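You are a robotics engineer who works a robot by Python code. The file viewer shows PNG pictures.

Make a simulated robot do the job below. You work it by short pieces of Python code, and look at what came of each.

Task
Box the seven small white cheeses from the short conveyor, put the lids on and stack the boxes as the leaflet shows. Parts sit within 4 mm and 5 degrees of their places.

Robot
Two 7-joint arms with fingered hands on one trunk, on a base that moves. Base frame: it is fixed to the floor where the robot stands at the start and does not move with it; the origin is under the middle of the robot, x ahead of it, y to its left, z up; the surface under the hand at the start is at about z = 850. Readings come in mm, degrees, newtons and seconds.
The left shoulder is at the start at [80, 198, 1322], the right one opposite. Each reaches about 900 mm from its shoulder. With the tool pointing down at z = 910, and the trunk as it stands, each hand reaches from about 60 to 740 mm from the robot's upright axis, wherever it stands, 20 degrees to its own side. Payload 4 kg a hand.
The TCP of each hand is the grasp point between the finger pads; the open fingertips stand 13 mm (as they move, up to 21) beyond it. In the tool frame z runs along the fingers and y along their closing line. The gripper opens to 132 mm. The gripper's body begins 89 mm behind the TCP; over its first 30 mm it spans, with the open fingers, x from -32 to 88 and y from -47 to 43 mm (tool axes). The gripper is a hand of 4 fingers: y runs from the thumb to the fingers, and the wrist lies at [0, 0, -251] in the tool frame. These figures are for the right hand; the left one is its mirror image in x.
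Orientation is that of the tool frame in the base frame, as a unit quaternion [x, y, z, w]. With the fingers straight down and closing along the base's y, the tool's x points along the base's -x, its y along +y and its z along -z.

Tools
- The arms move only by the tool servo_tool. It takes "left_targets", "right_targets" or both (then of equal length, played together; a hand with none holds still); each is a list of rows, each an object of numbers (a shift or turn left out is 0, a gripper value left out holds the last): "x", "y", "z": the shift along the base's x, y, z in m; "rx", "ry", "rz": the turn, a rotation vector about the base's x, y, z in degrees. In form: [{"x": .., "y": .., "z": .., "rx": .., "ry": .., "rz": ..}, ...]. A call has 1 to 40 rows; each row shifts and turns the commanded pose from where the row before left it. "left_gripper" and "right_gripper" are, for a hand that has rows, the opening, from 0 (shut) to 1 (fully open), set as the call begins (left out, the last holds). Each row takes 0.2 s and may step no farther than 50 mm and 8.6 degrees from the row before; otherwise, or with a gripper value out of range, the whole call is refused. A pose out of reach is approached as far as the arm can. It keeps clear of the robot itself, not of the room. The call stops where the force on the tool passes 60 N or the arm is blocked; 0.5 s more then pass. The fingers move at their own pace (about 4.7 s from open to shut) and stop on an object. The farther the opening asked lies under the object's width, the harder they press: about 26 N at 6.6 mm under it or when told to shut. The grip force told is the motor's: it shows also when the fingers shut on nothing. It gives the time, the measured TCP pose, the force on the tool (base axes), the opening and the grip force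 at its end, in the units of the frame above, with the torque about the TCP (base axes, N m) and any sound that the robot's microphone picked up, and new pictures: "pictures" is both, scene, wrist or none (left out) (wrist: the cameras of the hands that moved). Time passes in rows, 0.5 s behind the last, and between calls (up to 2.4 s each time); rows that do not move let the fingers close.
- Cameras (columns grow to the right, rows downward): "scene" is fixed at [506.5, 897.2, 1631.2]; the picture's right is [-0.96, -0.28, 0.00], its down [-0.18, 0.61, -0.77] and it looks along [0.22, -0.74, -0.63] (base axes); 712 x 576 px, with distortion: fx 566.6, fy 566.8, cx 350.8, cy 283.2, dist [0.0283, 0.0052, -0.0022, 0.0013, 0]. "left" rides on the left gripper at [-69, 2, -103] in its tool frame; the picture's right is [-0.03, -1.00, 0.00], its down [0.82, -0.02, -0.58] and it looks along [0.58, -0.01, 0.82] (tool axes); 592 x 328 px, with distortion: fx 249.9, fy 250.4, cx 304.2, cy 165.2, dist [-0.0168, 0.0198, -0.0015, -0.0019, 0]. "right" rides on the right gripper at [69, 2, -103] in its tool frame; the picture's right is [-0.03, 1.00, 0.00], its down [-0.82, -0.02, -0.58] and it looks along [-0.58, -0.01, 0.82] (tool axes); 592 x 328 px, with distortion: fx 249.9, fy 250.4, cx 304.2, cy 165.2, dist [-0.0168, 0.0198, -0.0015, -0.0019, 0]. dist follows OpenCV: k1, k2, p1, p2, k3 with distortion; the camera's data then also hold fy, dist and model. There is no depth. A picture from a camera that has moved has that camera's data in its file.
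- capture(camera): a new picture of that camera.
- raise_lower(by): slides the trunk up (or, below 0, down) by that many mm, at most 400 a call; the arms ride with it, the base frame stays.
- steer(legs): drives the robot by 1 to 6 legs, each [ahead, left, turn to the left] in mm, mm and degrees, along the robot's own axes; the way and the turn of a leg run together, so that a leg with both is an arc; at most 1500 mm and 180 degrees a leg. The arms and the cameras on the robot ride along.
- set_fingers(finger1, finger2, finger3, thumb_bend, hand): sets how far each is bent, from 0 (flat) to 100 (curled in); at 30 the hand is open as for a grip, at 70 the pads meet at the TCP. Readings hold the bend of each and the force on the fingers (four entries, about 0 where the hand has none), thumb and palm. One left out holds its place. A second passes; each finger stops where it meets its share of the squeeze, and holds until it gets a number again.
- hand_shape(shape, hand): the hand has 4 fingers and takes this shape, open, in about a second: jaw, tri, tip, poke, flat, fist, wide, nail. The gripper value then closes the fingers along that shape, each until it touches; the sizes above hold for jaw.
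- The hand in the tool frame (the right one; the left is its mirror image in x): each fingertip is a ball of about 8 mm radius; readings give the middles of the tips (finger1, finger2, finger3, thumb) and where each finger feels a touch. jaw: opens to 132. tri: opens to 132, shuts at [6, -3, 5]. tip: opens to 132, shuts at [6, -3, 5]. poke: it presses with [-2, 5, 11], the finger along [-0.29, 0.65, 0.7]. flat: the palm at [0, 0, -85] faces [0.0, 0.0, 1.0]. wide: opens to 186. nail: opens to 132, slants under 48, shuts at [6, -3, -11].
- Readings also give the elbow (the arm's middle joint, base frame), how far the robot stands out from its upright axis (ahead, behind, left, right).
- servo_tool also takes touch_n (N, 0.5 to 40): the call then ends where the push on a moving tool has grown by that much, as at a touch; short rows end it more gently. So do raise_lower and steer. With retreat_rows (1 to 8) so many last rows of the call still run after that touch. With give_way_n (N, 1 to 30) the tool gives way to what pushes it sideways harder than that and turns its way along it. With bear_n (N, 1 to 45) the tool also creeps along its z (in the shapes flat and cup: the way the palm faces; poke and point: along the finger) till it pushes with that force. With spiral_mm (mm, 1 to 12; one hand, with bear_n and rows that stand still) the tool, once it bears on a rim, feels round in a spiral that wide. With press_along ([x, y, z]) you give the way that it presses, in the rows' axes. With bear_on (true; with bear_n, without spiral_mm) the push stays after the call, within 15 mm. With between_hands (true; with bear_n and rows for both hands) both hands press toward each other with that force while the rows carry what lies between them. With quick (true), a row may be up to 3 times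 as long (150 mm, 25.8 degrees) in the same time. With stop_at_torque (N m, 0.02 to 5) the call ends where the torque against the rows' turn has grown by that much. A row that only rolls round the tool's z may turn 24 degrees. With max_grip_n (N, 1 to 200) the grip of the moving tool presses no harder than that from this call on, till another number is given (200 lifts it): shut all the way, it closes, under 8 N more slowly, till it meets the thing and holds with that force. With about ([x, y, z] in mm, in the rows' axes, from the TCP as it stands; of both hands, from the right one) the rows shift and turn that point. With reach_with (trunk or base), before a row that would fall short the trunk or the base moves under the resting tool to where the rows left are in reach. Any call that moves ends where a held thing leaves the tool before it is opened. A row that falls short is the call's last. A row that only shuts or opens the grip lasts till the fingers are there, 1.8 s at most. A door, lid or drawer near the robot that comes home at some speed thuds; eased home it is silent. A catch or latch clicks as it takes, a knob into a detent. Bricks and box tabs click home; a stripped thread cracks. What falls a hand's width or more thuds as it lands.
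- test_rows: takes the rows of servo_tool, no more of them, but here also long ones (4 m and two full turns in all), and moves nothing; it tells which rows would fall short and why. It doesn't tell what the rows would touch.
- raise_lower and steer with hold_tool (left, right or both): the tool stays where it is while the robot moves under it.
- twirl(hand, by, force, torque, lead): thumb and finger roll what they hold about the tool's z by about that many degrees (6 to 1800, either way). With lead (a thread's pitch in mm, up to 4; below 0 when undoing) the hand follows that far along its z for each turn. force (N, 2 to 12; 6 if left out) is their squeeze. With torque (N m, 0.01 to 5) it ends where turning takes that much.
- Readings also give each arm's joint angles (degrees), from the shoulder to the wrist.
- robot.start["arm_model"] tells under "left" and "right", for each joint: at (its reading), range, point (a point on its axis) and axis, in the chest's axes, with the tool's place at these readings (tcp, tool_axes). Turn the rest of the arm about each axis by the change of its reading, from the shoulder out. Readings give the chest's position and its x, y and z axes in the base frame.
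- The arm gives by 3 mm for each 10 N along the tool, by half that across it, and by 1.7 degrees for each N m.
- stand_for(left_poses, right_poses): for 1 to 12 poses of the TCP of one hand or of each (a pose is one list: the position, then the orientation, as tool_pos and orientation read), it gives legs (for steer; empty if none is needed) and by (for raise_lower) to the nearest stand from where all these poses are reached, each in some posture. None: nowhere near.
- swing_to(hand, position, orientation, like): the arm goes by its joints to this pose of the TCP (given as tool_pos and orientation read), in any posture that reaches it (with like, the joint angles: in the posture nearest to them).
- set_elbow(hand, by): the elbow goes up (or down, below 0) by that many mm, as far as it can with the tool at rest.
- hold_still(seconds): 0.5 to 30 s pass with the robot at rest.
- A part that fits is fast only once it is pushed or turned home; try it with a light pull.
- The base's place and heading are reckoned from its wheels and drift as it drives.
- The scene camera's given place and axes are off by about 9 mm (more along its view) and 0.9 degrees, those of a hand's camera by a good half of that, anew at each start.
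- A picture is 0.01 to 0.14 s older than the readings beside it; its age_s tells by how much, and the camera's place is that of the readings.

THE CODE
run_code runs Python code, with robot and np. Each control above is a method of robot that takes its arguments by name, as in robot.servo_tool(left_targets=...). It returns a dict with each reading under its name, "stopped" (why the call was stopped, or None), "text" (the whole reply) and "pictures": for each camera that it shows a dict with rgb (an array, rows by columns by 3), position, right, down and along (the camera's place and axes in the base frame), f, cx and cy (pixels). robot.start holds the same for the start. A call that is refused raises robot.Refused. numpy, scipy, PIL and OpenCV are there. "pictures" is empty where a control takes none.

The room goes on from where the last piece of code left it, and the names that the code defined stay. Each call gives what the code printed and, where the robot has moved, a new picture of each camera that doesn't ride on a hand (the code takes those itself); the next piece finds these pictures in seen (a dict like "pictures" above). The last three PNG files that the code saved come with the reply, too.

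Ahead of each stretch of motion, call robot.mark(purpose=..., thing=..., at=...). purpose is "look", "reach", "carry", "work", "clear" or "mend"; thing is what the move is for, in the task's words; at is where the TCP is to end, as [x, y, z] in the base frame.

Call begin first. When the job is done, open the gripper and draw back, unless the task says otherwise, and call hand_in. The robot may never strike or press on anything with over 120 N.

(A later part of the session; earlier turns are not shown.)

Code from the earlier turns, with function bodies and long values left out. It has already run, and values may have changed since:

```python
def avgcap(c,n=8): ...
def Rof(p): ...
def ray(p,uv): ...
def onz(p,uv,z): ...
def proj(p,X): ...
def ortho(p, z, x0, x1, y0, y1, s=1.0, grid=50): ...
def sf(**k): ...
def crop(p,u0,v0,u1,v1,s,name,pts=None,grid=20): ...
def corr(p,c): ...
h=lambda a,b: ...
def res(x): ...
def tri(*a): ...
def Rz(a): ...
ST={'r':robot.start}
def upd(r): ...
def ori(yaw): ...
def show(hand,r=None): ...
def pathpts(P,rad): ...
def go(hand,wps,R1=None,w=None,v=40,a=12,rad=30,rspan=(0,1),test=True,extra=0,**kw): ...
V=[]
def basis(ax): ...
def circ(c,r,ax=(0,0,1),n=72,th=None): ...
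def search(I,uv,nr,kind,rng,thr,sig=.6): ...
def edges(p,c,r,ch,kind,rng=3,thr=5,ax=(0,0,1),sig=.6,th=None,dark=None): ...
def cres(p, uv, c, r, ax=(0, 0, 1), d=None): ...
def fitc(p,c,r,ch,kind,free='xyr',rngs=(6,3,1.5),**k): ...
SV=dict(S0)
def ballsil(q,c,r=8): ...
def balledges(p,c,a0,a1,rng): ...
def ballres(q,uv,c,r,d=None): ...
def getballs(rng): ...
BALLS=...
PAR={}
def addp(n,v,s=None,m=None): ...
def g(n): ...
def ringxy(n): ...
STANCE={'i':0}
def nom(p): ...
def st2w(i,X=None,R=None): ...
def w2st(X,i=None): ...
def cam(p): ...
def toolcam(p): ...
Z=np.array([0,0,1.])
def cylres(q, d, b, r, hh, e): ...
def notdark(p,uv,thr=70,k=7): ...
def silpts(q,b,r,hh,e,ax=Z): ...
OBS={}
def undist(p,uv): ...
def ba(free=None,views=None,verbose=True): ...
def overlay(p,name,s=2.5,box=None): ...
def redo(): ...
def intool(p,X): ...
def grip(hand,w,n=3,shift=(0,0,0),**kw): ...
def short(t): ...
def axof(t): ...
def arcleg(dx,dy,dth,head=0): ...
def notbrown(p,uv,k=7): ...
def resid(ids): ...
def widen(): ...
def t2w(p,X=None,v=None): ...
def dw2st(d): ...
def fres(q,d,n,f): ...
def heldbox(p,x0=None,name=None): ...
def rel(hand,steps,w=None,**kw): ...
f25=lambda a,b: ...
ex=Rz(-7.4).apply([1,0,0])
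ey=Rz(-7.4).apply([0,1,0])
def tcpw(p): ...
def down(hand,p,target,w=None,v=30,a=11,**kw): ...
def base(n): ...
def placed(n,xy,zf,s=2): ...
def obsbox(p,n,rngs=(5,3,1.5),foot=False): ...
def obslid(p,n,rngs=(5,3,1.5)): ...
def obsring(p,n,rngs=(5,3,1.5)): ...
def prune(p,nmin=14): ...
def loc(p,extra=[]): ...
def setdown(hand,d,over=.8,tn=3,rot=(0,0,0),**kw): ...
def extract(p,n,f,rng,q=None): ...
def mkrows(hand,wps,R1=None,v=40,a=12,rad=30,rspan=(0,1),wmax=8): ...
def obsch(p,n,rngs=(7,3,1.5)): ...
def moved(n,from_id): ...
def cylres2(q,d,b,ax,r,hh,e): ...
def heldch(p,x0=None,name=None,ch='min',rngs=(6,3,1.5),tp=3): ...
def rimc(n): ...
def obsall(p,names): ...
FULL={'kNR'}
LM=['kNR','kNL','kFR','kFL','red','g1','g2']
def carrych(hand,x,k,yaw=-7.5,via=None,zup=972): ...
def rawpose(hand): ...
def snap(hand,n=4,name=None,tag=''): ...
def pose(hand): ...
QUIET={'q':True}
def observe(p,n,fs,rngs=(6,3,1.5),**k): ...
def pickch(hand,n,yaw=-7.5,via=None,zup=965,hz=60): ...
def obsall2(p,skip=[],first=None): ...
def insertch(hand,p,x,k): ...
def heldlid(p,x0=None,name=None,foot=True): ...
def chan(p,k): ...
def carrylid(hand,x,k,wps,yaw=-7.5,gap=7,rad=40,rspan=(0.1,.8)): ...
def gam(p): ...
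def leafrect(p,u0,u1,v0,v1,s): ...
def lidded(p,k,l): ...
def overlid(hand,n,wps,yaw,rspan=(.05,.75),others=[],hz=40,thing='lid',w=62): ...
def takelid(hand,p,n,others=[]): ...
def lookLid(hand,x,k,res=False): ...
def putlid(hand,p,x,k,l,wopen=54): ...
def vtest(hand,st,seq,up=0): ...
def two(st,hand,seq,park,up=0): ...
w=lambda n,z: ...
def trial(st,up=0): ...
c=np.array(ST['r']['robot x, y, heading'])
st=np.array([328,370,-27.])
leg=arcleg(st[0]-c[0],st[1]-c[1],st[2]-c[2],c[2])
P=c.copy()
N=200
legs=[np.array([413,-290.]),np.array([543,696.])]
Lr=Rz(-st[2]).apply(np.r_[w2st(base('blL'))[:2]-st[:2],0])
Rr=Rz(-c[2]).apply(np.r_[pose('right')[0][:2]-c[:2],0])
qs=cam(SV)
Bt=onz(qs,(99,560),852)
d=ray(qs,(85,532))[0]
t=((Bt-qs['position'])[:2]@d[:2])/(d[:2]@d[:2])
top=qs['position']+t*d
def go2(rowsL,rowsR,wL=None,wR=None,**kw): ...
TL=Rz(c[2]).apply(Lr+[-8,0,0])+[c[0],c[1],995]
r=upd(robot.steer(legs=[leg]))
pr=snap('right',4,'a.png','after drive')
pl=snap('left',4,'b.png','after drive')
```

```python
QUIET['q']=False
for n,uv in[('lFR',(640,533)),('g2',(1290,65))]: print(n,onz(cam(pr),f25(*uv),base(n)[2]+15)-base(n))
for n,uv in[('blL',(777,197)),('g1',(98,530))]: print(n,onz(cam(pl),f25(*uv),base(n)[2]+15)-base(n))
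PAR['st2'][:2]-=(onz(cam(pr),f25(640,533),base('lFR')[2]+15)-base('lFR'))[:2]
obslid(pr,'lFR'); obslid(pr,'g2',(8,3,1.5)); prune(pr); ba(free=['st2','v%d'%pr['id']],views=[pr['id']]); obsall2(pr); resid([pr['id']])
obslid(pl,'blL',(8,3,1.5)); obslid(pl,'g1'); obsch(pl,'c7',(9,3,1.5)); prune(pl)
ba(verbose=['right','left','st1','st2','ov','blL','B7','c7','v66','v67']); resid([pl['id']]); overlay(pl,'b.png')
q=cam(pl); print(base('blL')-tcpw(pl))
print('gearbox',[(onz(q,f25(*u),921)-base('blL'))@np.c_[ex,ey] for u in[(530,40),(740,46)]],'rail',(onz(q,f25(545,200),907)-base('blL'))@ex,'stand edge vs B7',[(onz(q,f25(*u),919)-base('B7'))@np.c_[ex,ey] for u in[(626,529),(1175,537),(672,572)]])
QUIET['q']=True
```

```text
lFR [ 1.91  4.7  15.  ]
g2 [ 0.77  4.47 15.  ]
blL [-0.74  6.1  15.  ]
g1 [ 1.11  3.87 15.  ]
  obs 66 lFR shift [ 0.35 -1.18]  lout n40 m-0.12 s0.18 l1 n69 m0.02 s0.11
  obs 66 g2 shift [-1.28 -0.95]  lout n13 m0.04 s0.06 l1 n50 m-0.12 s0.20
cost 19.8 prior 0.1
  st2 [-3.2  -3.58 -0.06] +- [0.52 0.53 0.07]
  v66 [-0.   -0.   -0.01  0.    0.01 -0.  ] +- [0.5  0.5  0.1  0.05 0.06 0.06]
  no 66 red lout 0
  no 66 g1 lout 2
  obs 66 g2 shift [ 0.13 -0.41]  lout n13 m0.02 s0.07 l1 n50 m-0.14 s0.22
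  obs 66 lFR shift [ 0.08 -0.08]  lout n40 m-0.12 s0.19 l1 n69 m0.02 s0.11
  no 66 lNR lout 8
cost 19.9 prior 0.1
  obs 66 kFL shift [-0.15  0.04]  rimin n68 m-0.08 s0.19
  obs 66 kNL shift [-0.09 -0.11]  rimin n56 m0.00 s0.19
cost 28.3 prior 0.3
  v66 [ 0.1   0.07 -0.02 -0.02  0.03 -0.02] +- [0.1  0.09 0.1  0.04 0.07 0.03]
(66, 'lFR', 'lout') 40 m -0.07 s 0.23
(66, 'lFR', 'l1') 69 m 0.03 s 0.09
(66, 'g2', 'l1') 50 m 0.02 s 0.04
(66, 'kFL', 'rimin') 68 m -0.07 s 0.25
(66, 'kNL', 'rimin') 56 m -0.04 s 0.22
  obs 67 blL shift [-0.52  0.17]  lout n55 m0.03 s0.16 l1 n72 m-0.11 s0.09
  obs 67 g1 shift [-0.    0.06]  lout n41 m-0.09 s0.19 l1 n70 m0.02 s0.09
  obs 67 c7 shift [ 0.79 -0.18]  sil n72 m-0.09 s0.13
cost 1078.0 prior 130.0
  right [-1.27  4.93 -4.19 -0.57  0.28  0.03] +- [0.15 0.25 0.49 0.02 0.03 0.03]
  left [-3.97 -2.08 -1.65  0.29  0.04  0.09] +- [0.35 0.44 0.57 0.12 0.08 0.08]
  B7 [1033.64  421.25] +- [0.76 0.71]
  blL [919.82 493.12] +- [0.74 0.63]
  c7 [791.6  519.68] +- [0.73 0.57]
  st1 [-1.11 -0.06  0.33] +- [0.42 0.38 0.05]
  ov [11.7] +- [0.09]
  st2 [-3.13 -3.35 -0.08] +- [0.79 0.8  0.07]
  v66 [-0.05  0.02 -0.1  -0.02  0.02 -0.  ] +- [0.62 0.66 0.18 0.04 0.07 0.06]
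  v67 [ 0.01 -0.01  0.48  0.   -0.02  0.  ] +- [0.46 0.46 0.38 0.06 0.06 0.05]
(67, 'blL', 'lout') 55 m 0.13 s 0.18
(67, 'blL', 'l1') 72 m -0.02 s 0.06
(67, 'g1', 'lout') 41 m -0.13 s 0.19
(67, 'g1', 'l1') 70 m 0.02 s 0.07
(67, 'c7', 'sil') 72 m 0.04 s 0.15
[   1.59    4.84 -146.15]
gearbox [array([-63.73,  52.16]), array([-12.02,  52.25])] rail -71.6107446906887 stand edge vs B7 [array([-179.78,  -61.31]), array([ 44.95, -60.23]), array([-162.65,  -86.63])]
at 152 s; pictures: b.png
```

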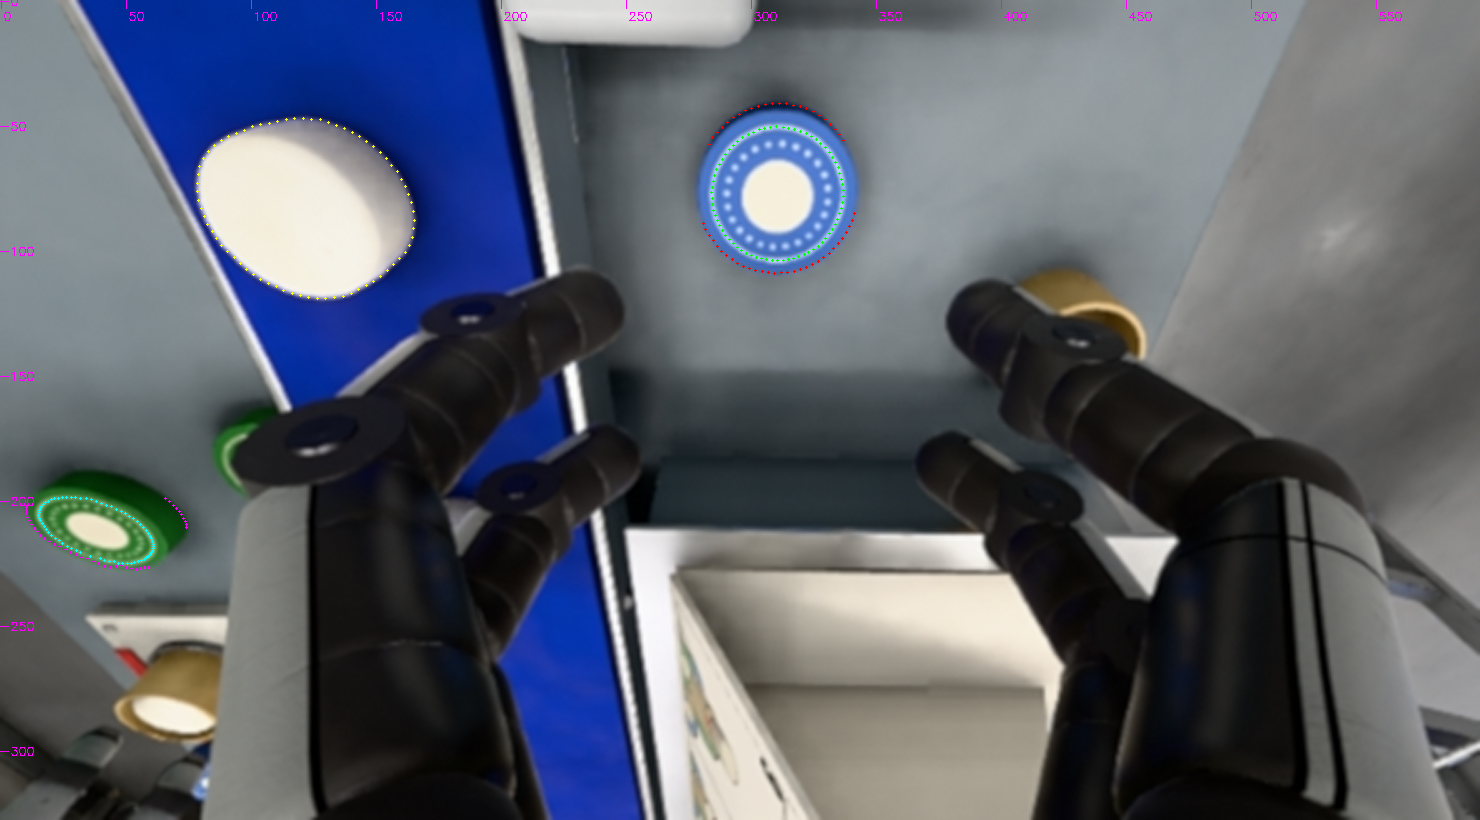

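```python
bL=w2st(base('blL')); bR=w2st(base('bl1'))
robot.mark(purpose='reach',thing='blue lids',at=list((bL+Z*15).round()))
go2(mkrows('left',[bL+Z*100+ex,bL+Z*42+ex],ori(82.5),25,(9,5)),mkrows('right',[bR+Z*95,bR+Z*40],ori(-53),45,(12,7),40),wR=62)
pl=snap('left',4,None,'over blL'); pr=snap('right',4,None,'over bl1')
obslid(pl,'blL',(8,3,1.5)); obsall(pl,['c7','B7','g1']); obslid(pr,'bl1',(8,3,1.5)); obsall(pr,['B2','B3','red']); prune(pl); prune(pr)
y=62/2+8
for sx in(1,-1):
    for sy in(1,-1):
        cc=np.array([sx*17.7,sy*y,5]); BALLS.append((V[67],cc,balledges(V[67],cc,-45,75,3)))
ba(verbose=['left','st2','blL','B7','v68','v69']); resid([pl['id'],pr['id']]); overlay(pl,'a.png'); overlay(pr,'b.png')
print(base('blL')-tcpw(pl),base('bl1')-tcpw(pr))
```

```text
t 155.9 stop None | pos [922.2, 496.6, 891.1] rot [82.46  0.08  0.09] F [0.4, -0.3, -0.5] w 62.0 gf 0.0 ff [0.0, 0.1, 0.0, 0.1, 0.1, 0.1] chest [332.4, 363.9, 1418.2]
    left joints allow a turn about the tool's z of: [130.0, -220.0]
    right joints allow a turn about the tool's z of: [130.0, -220.0]
t 155.9 stop None | pos [524.5, -150.5, 890.2] rot [-52.87  -0.21  -0.1 ] F [0.3, 0.0, 0.4] w 61.7 gf 0.1 ff [0.0, 0.0, 0.1, 0.0, 0.1, 0.0] chest [332.4, 363.9, 1418.2]
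    left joints allow a turn about the tool's z of: [130.0, -220.0]
    right joints allow a turn about the tool's z of: [130.0, -220.0]
view 68 over blL
view 69 over bl1
  no 68 c7 sil 5
  no 68 B7 rim 8
cost 1121.0 prior 137.6
  left [-4.09 -1.85 -1.7   0.21  0.06  0.11] +- [0.25 0.34 0.52 0.11 0.07 0.06]
  B7 [1033.89  421.54] +- [0.67 0.66]
  blL [920.03 493.44] +- [0.66 0.58]
  st2 [-3.02 -2.55 -0.06] +- [0.52 0.52 0.06]
  v68 [-0.4  -0.09  0.85 -0.02  0.01 -0.  ] +- [0.33 0.34 0.31 0.06 0.06 0.06]
  v69 [ 0.19  0.37 -0.44  0.03  0.02  0.  ] +- [0.43 0.4  0.16 0.04 0.05 0.05]
(68, 'blL', 'lout') 54 m -0.02 s 0.20
(68, 'blL', 'l1') 72 m -0.02 s 0.05
(69, 'bl1', 'lout') 53 m 0.18 s 0.35
(69, 'bl1', 'l1') 72 m 0.01 s 0.06
(69, 'B2', 'rimin') 52 m -0.17 s 0.17
(69, 'B3', 'rimin') 43 m -0.30 s 0.18
(69, 'red', 'lout') 20 m 0.15 s 0.32
(69, 'red', 'l1') 25 m 0.02 s 0.04
[  0.49   0.17 -42.02] [  0.64   0.06 -40.24]
at 156 s; pictures: scene, a.png, b.png
```

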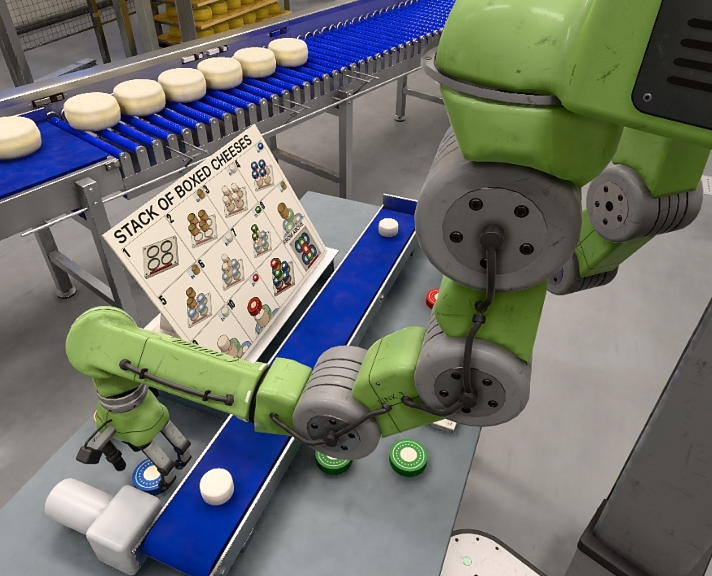

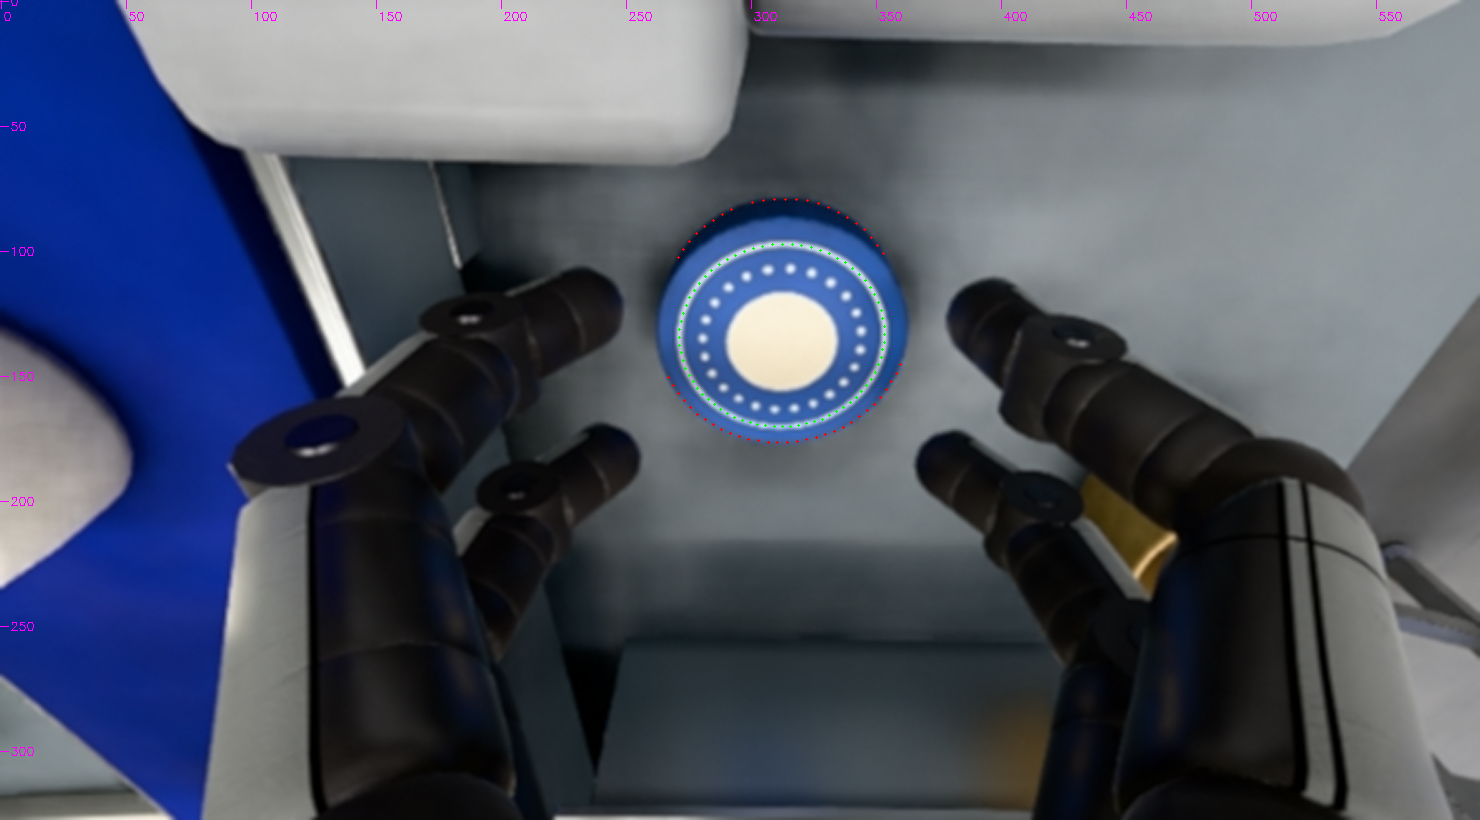

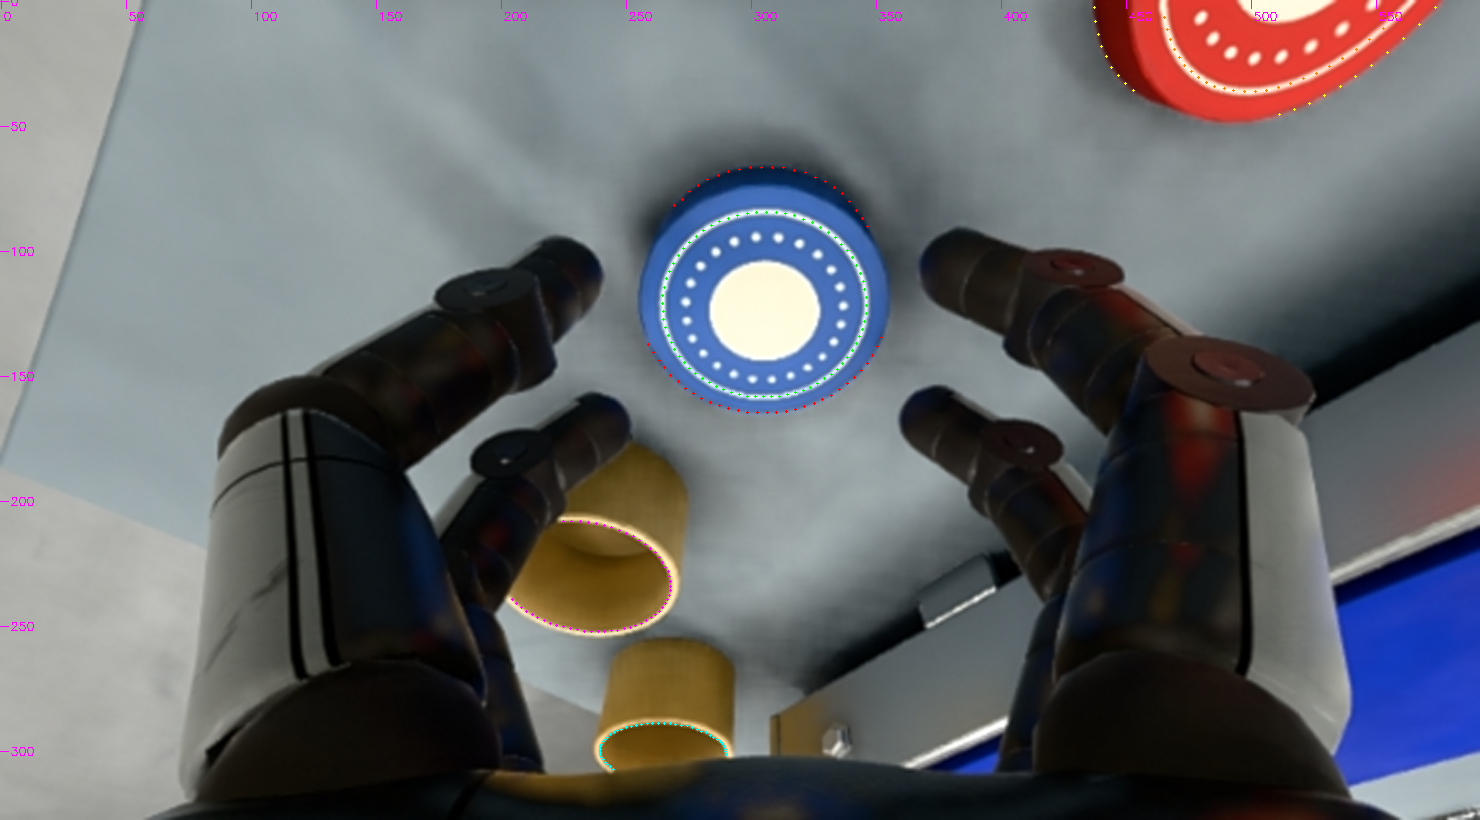

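```python
x=takelid('left',pl,'blL')
p0,_=pose('left')
p,x=carrylid('left',x,'kFL',[[p0[0],p0[1],972],[790,410,972]],82.5)
```

```text
t 157.0 stop None | pos [921.8, 497.2, 865.8] rot [82.46  0.06  0.25] F [-0.2, 0.9, -0.1] w 62.0 gf 0.1 ff [0.0, 0.0, 0.0, 0.1, 0.1, 0.0] chest [332.5, 364.2, 1413.1]
    left joints allow a turn about the tool's z of: [130.0, -220.0]
view 70 around blL
cost 26.4 prior 2.7
  v70 [ 0.99 -0.1   1.31 -0.   -0.    0.  ] +- [0.06 0.35 0.35 0.08 0.08 0.08]
corr [-0.5  -0.47 -2.08]
t 158.3 stop None | pos [922.3, 497.5, 864.8] rot [82.46  0.08  0.09] F [-0.4, -0.3, 0.0] w 44.9 gf 3.6 ff [3.1, 3.1, 3.5, 0.0, 2.8, 0.1] chest [332.3, 364.2, 1413.1]
    left_mean force: [-0.04, 0.14, 1.04]
    left_touch: [[-15.9, 25.2, 5.8], [16.3, 24.7, 5.4], [16.8, -26.0, 5.7], [-16.6, -25.0, 5.2]]
    right_mean force: [-0.01, -0.17, 0.08]
    left joints allow a turn about the tool's z of: [130.0, -220.0]
   tips [[-18.1, 30.8, 4.9], [18.6, 30.7, 4.7], [17.6, -31.4, 5.6], [-17.8, -31.0, 5.6]]
view 71 blL held
held lid [ 0.33 -0.06 15.01  0.14 -0.01] n [72, 72, 21] rms 0.08
t 163.2 stop None | pos [604.1, 225.4, 916.3] rot [82.46  0.   -0.  ] F [0.2, 0.8, -0.6] w 45.2 gf 3.5 ff [3.3, 3.3, 3.1, 0.0, 3.1, 0.0] chest [332.8, 362.5, 1412.5]
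    left_mean force: [-0.16, -0.09, -0.11]
    left_touch: [[-15.5, 25.9, 4.8], [16.5, 25.2, 4.7], [15.3, -25.3, 5.1], [-16.2, -25.4, 5.1]]
    right_mean force: [-0.21, 0.03, -0.3]
    left joints allow a turn about the tool's z of: [190.0, -170.0]
view 72 lid low
held lid [ 0.37 -0.12 14.51 -0.27  0.42] n [72, 72, 21] rms 0.1
cost 37.2 prior 0.4
cost 39.2 prior 0.4
  v72 [ 0.13  0.35  0.05  0.01 -0.03  0.03] +- [0.07 0.09 0.11 0.03 0.05 0.03]
to go [ 0.5  -0.02 -6.13] [ 0.3  0.3 57.3]
at 163 s; pictures: scene, c.png, b.png, a.png
```

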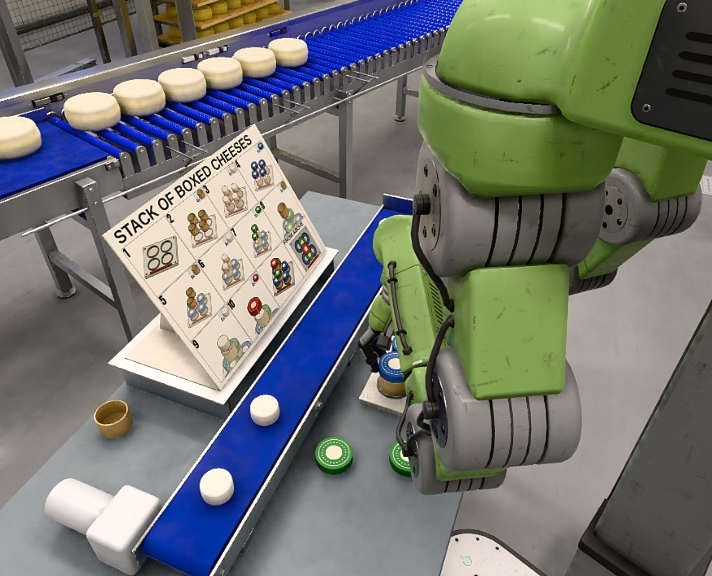

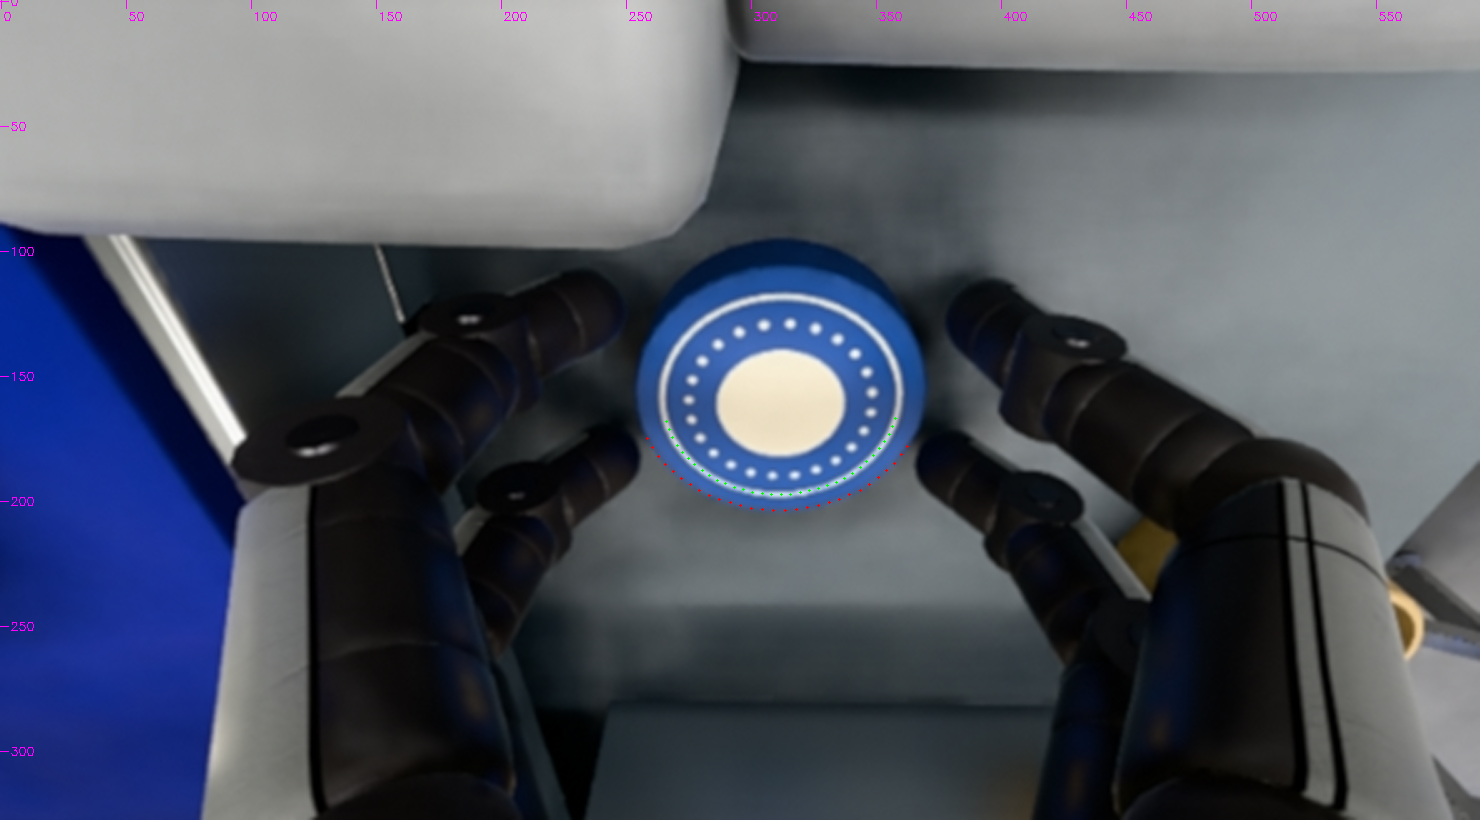

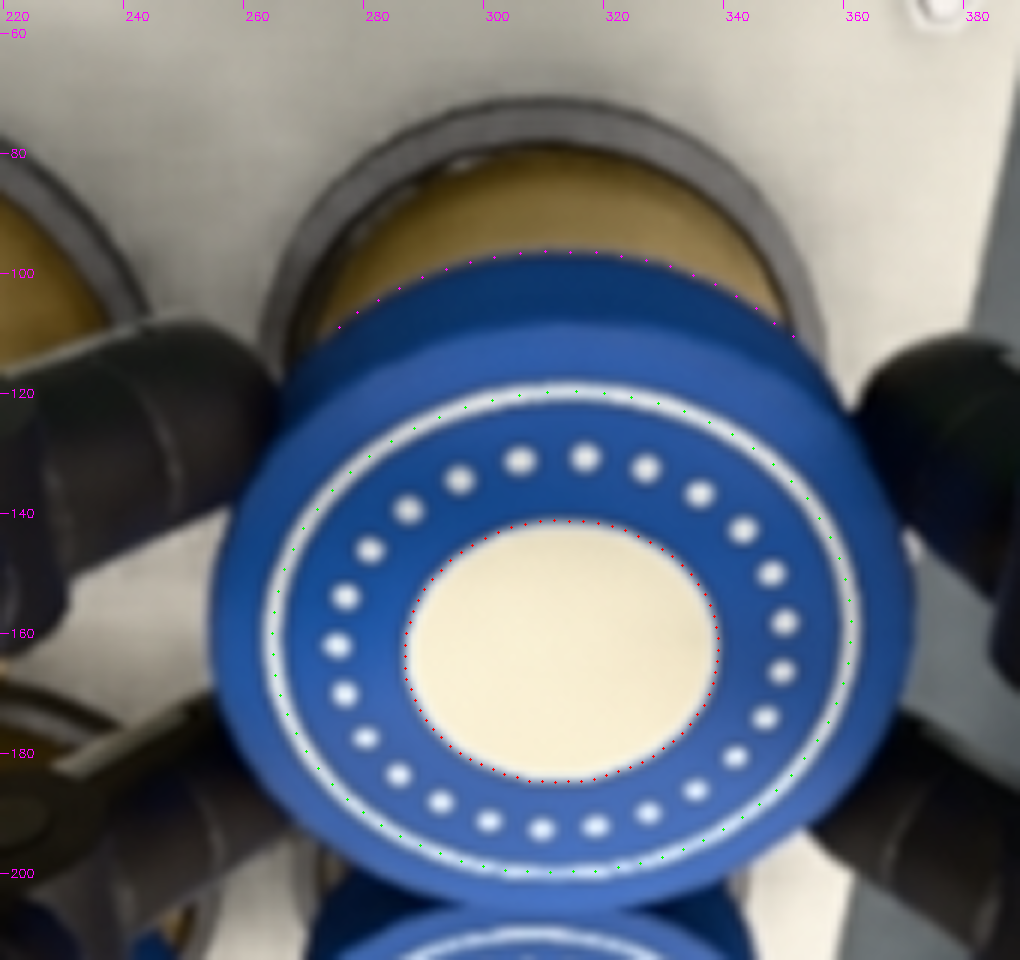

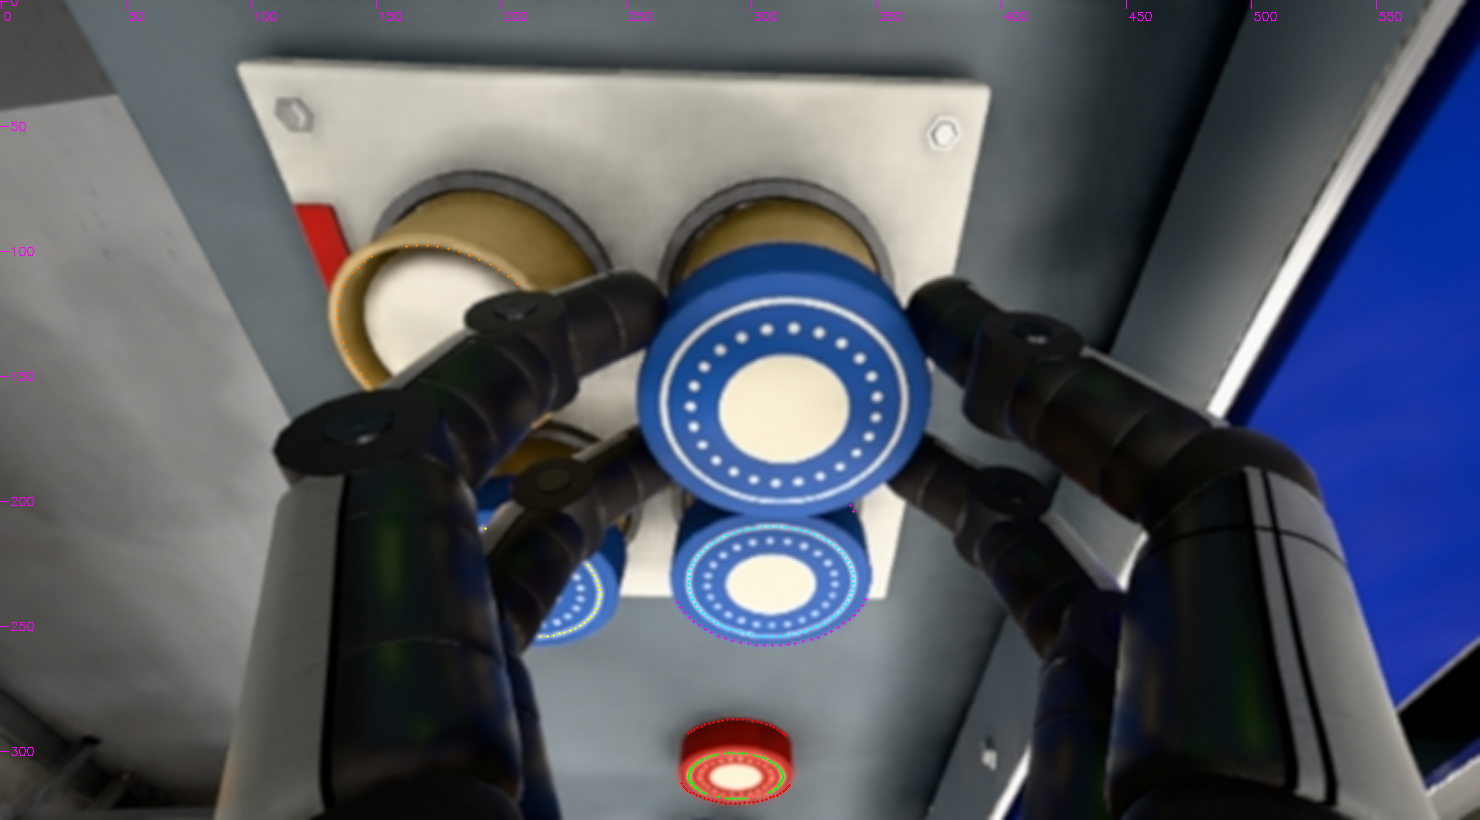

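```python
for k in [k for k in OBS if k[0]==70]: OBS.pop(k)
ba(verbose=['left','st2']); x=heldlid(p,x)
p=putlid('left',p,x,'kFL','lFL')
```

```text
cost 1132.3 prior 134.8
  left [-4.1  -1.89 -1.49  0.23  0.07  0.11] +- [0.24 0.28 0.54 0.07 0.07 0.06]
  st2 [-3.11 -2.64 -0.05] +- [0.63 0.63 0.06]
held lid [ 0.41 -0.13 14.67 -0.26  0.38] n [72, 72, 21] rms 0.09
t 164.9 stop None | pos [604.5, 224.8, 897.7] rot [82.46  0.   -0.  ] F [-0.7, 1.0, 4.5] w 45.2 gf 3.3 ff [3.7, 3.1, 2.9, 0.1, 3.6, 0.1] chest [332.5, 362.9, 1412.6]
    left_touch: [[-16.6, 25.2, 5.1], [16.3, 25.5, 4.6], [15.7, -24.9, 5.1], [-15.5, -25.3, 5.0]]
    left joints allow a turn about the tool's z of: [190.0, -160.0]
view 73 lid low
held lid [ 0.23 -0.17 14.12 -0.08 -0.27] n [72, 72, 21] rms 0.11
  no 73 lNR lout 11
cost 29.4 prior 0.7
cost 31.5 prior 1.0
  v73 [ 0.21  0.42  0.52  0.02 -0.02 -0.04] +- [0.07 0.08 0.09 0.03 0.06 0.04]
to go [-0.16 -0.54 11.46] [-0.11 -0.28 57.3 ]
t 166.5 stop None | pos [604.2, 225.7, 896.2] rot [82.46  0.   -0.  ] F [0.7, 0.5, 0.3] w 53.3 gf 0.0 ff [0.1, 0.1, 0.0, 0.0, 0.0, 0.0] chest [332.7, 362.5, 1412.5]
    left joints allow a turn about the tool's z of: [190.0, -160.0]
view 74 lid released
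cost 35.2 prior 1.8
cost 36.9 prior 1.8
  v74 [ 0.69  0.07 -0.06 -0.09  0.01  0.01] +- [0.07 0.09 0.09 0.03 0.06 0.05]
cost 40.7 prior 1.9
  v74 [ 0.69  0.08 -0.06 -0.09  0.01  0.01] +- [0.07 0.08 0.07 0.03 0.05 0.04]
  lFL [602.57 221.8 ] +- [0.08 0.07]
lid at [ 0.34  0.18 21.91]
(74, 'red', 'lout') 25 m -0.45 s 0.09
(74, 'red', 'l1') 27 m 0.07 s 0.13
(74, 'lFR', 'lout') 34 m -0.17 s 0.14
(74, 'lFR', 'l1') 72 m 0.03 s 0.06
(74, 'lNR', 'l1') 24 m -0.01 s 0.05
(74, 'kNL', 'rimin') 26 m 0.03 s 0.22
(74, 'lFL', 'lout') 23 m -0.18 s 0.24
(74, 'lFL', 'l1') 72 m 0.00 s 0.05
held lid [ 0.95 -0.11 12.05 -0.03 -0.24] n [72, 72, 21] rms 0.12
seat [-0.36 -0.49 11.4 ] [-0.04 -0.32 57.3 ]
at 167 s; pictures: scene, b.png, a.png, c.png
```

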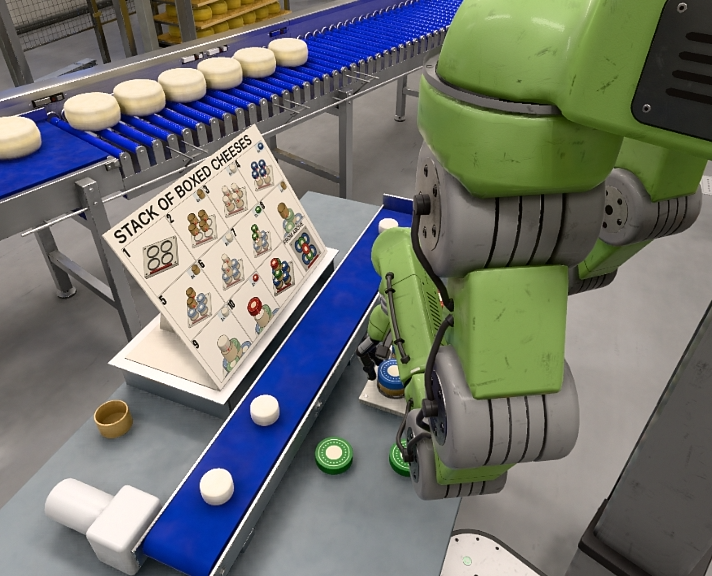

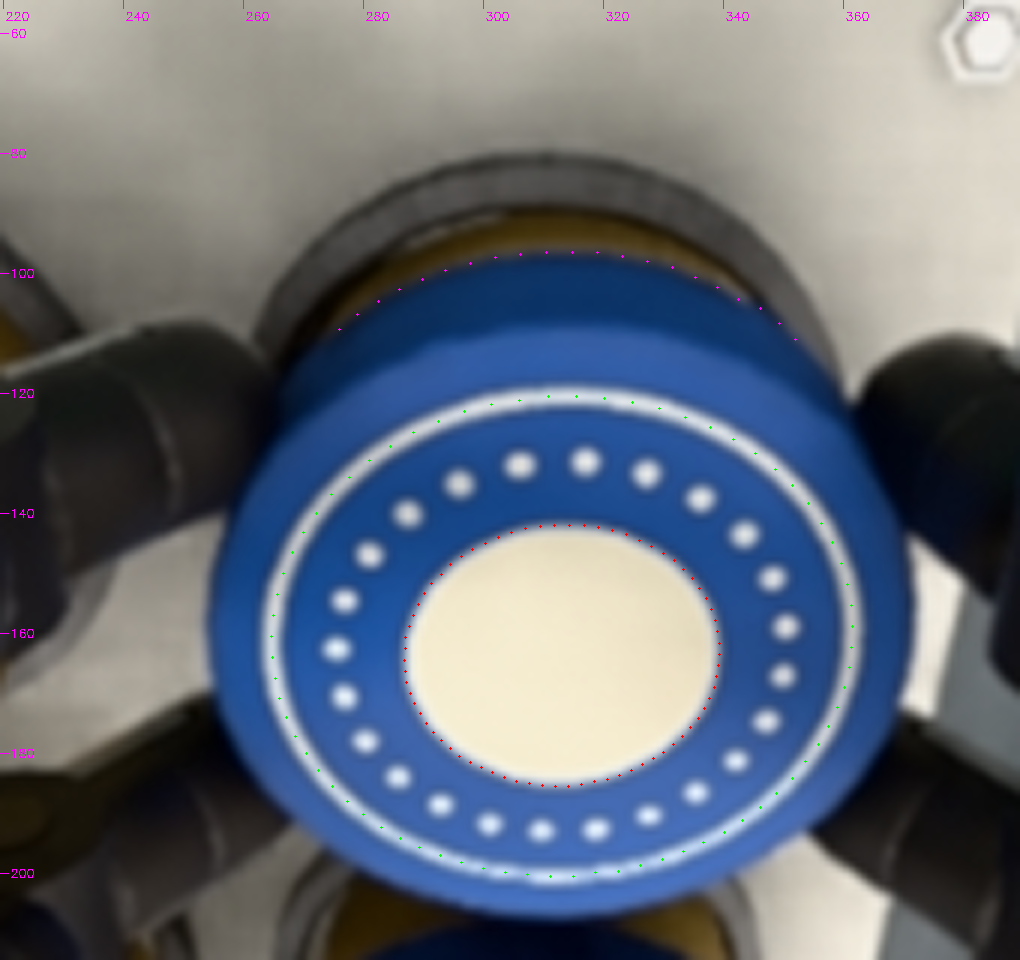

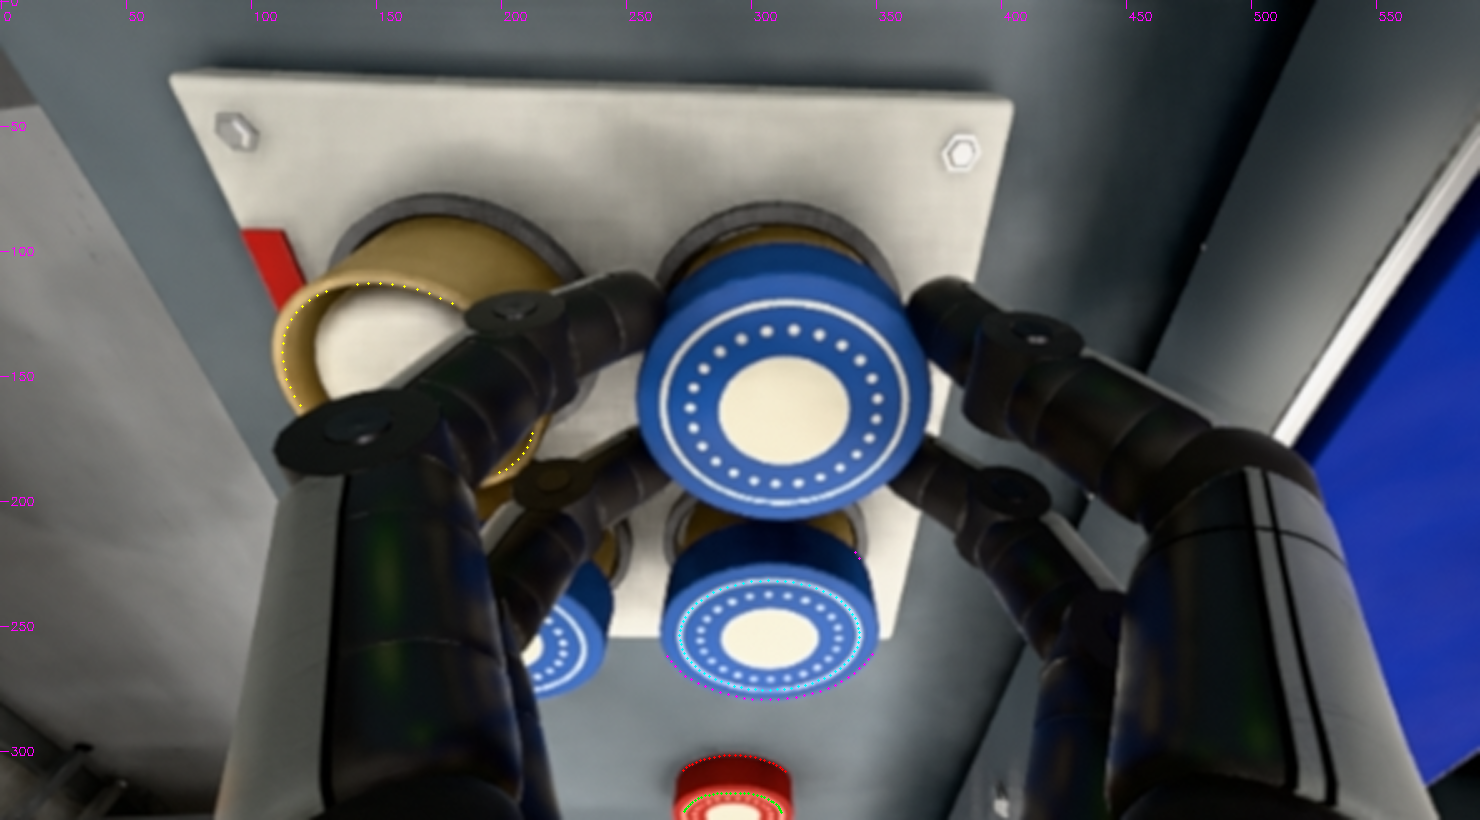

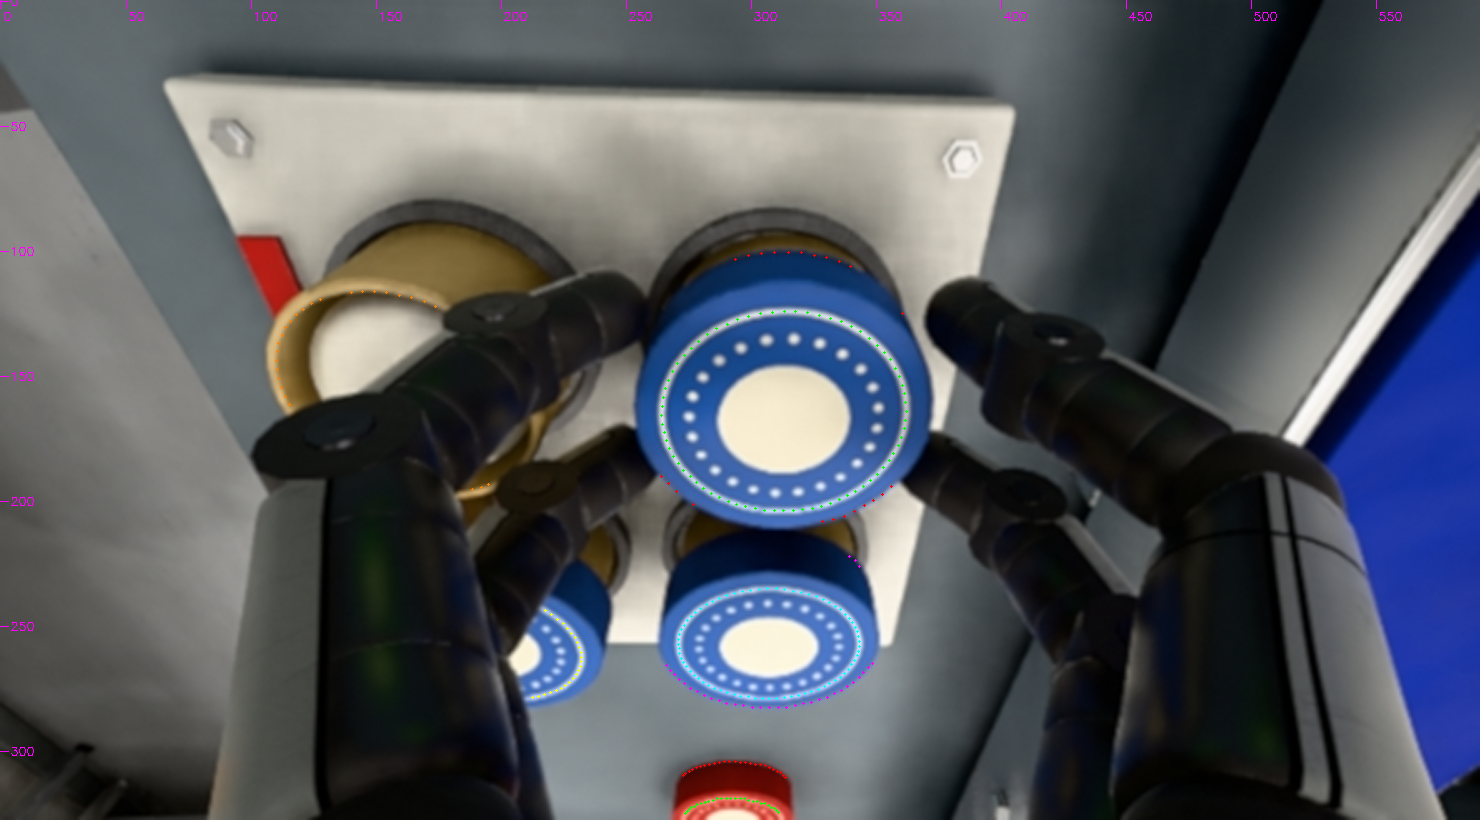

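```python
import inspect
print(LM,FULL)
print(pose('left'),pose('right'))
```

```text
['kNL', 'red', 'g1', 'g2', 'lFR', 'lNR', 'lFL'] {'kNL'}
(array([605.66, 225.74, 896.38]), Rotation.from_matrix(array([[-0.13, -0.99,  0.  ],
                            [-0.99,  0.13,  0.  ],
                            [-0.  ,  0.  , -1.  ]]))) (array([ 524.7, -150.9,  888.8]), Rotation.from_matrix(array([[-0.6,  0.8,  0. ],
                            [ 0.8,  0.6,  0. ],
                            [-0. ,  0. , -1. ]])))
at 167 s; pictures: none, as the robot has not moved
```

```python
ps=avgcap('scene',4)
from PIL import Image
Image.fromarray(ps['rgb']).resize((1424,1152),Image.LANCZOS).save('s.png')
pl=snap('left',4,'a.png','after FL lid')
pr=snap('right',4,None,'over bl1'); obslid(pr,'bl1',(8,3,1.5)); obsall(pr,['red','B2']); loc(pr); print(base('bl1')-tcpw(pr)); overlay(pr,'c.png')
```

```text
0.7932629785684561
view 75 after FL lid
view 76 over bl1
cost 35.8 prior 0.5
  v76 [-0.22  0.31  0.01  0.02 -0.03  0.03] +- [0.05 0.05 0.07 0.05 0.07 0.04]
[  0.97   0.61 -39.89]
at 167 s; pictures: s.png, a.png, c.png
```

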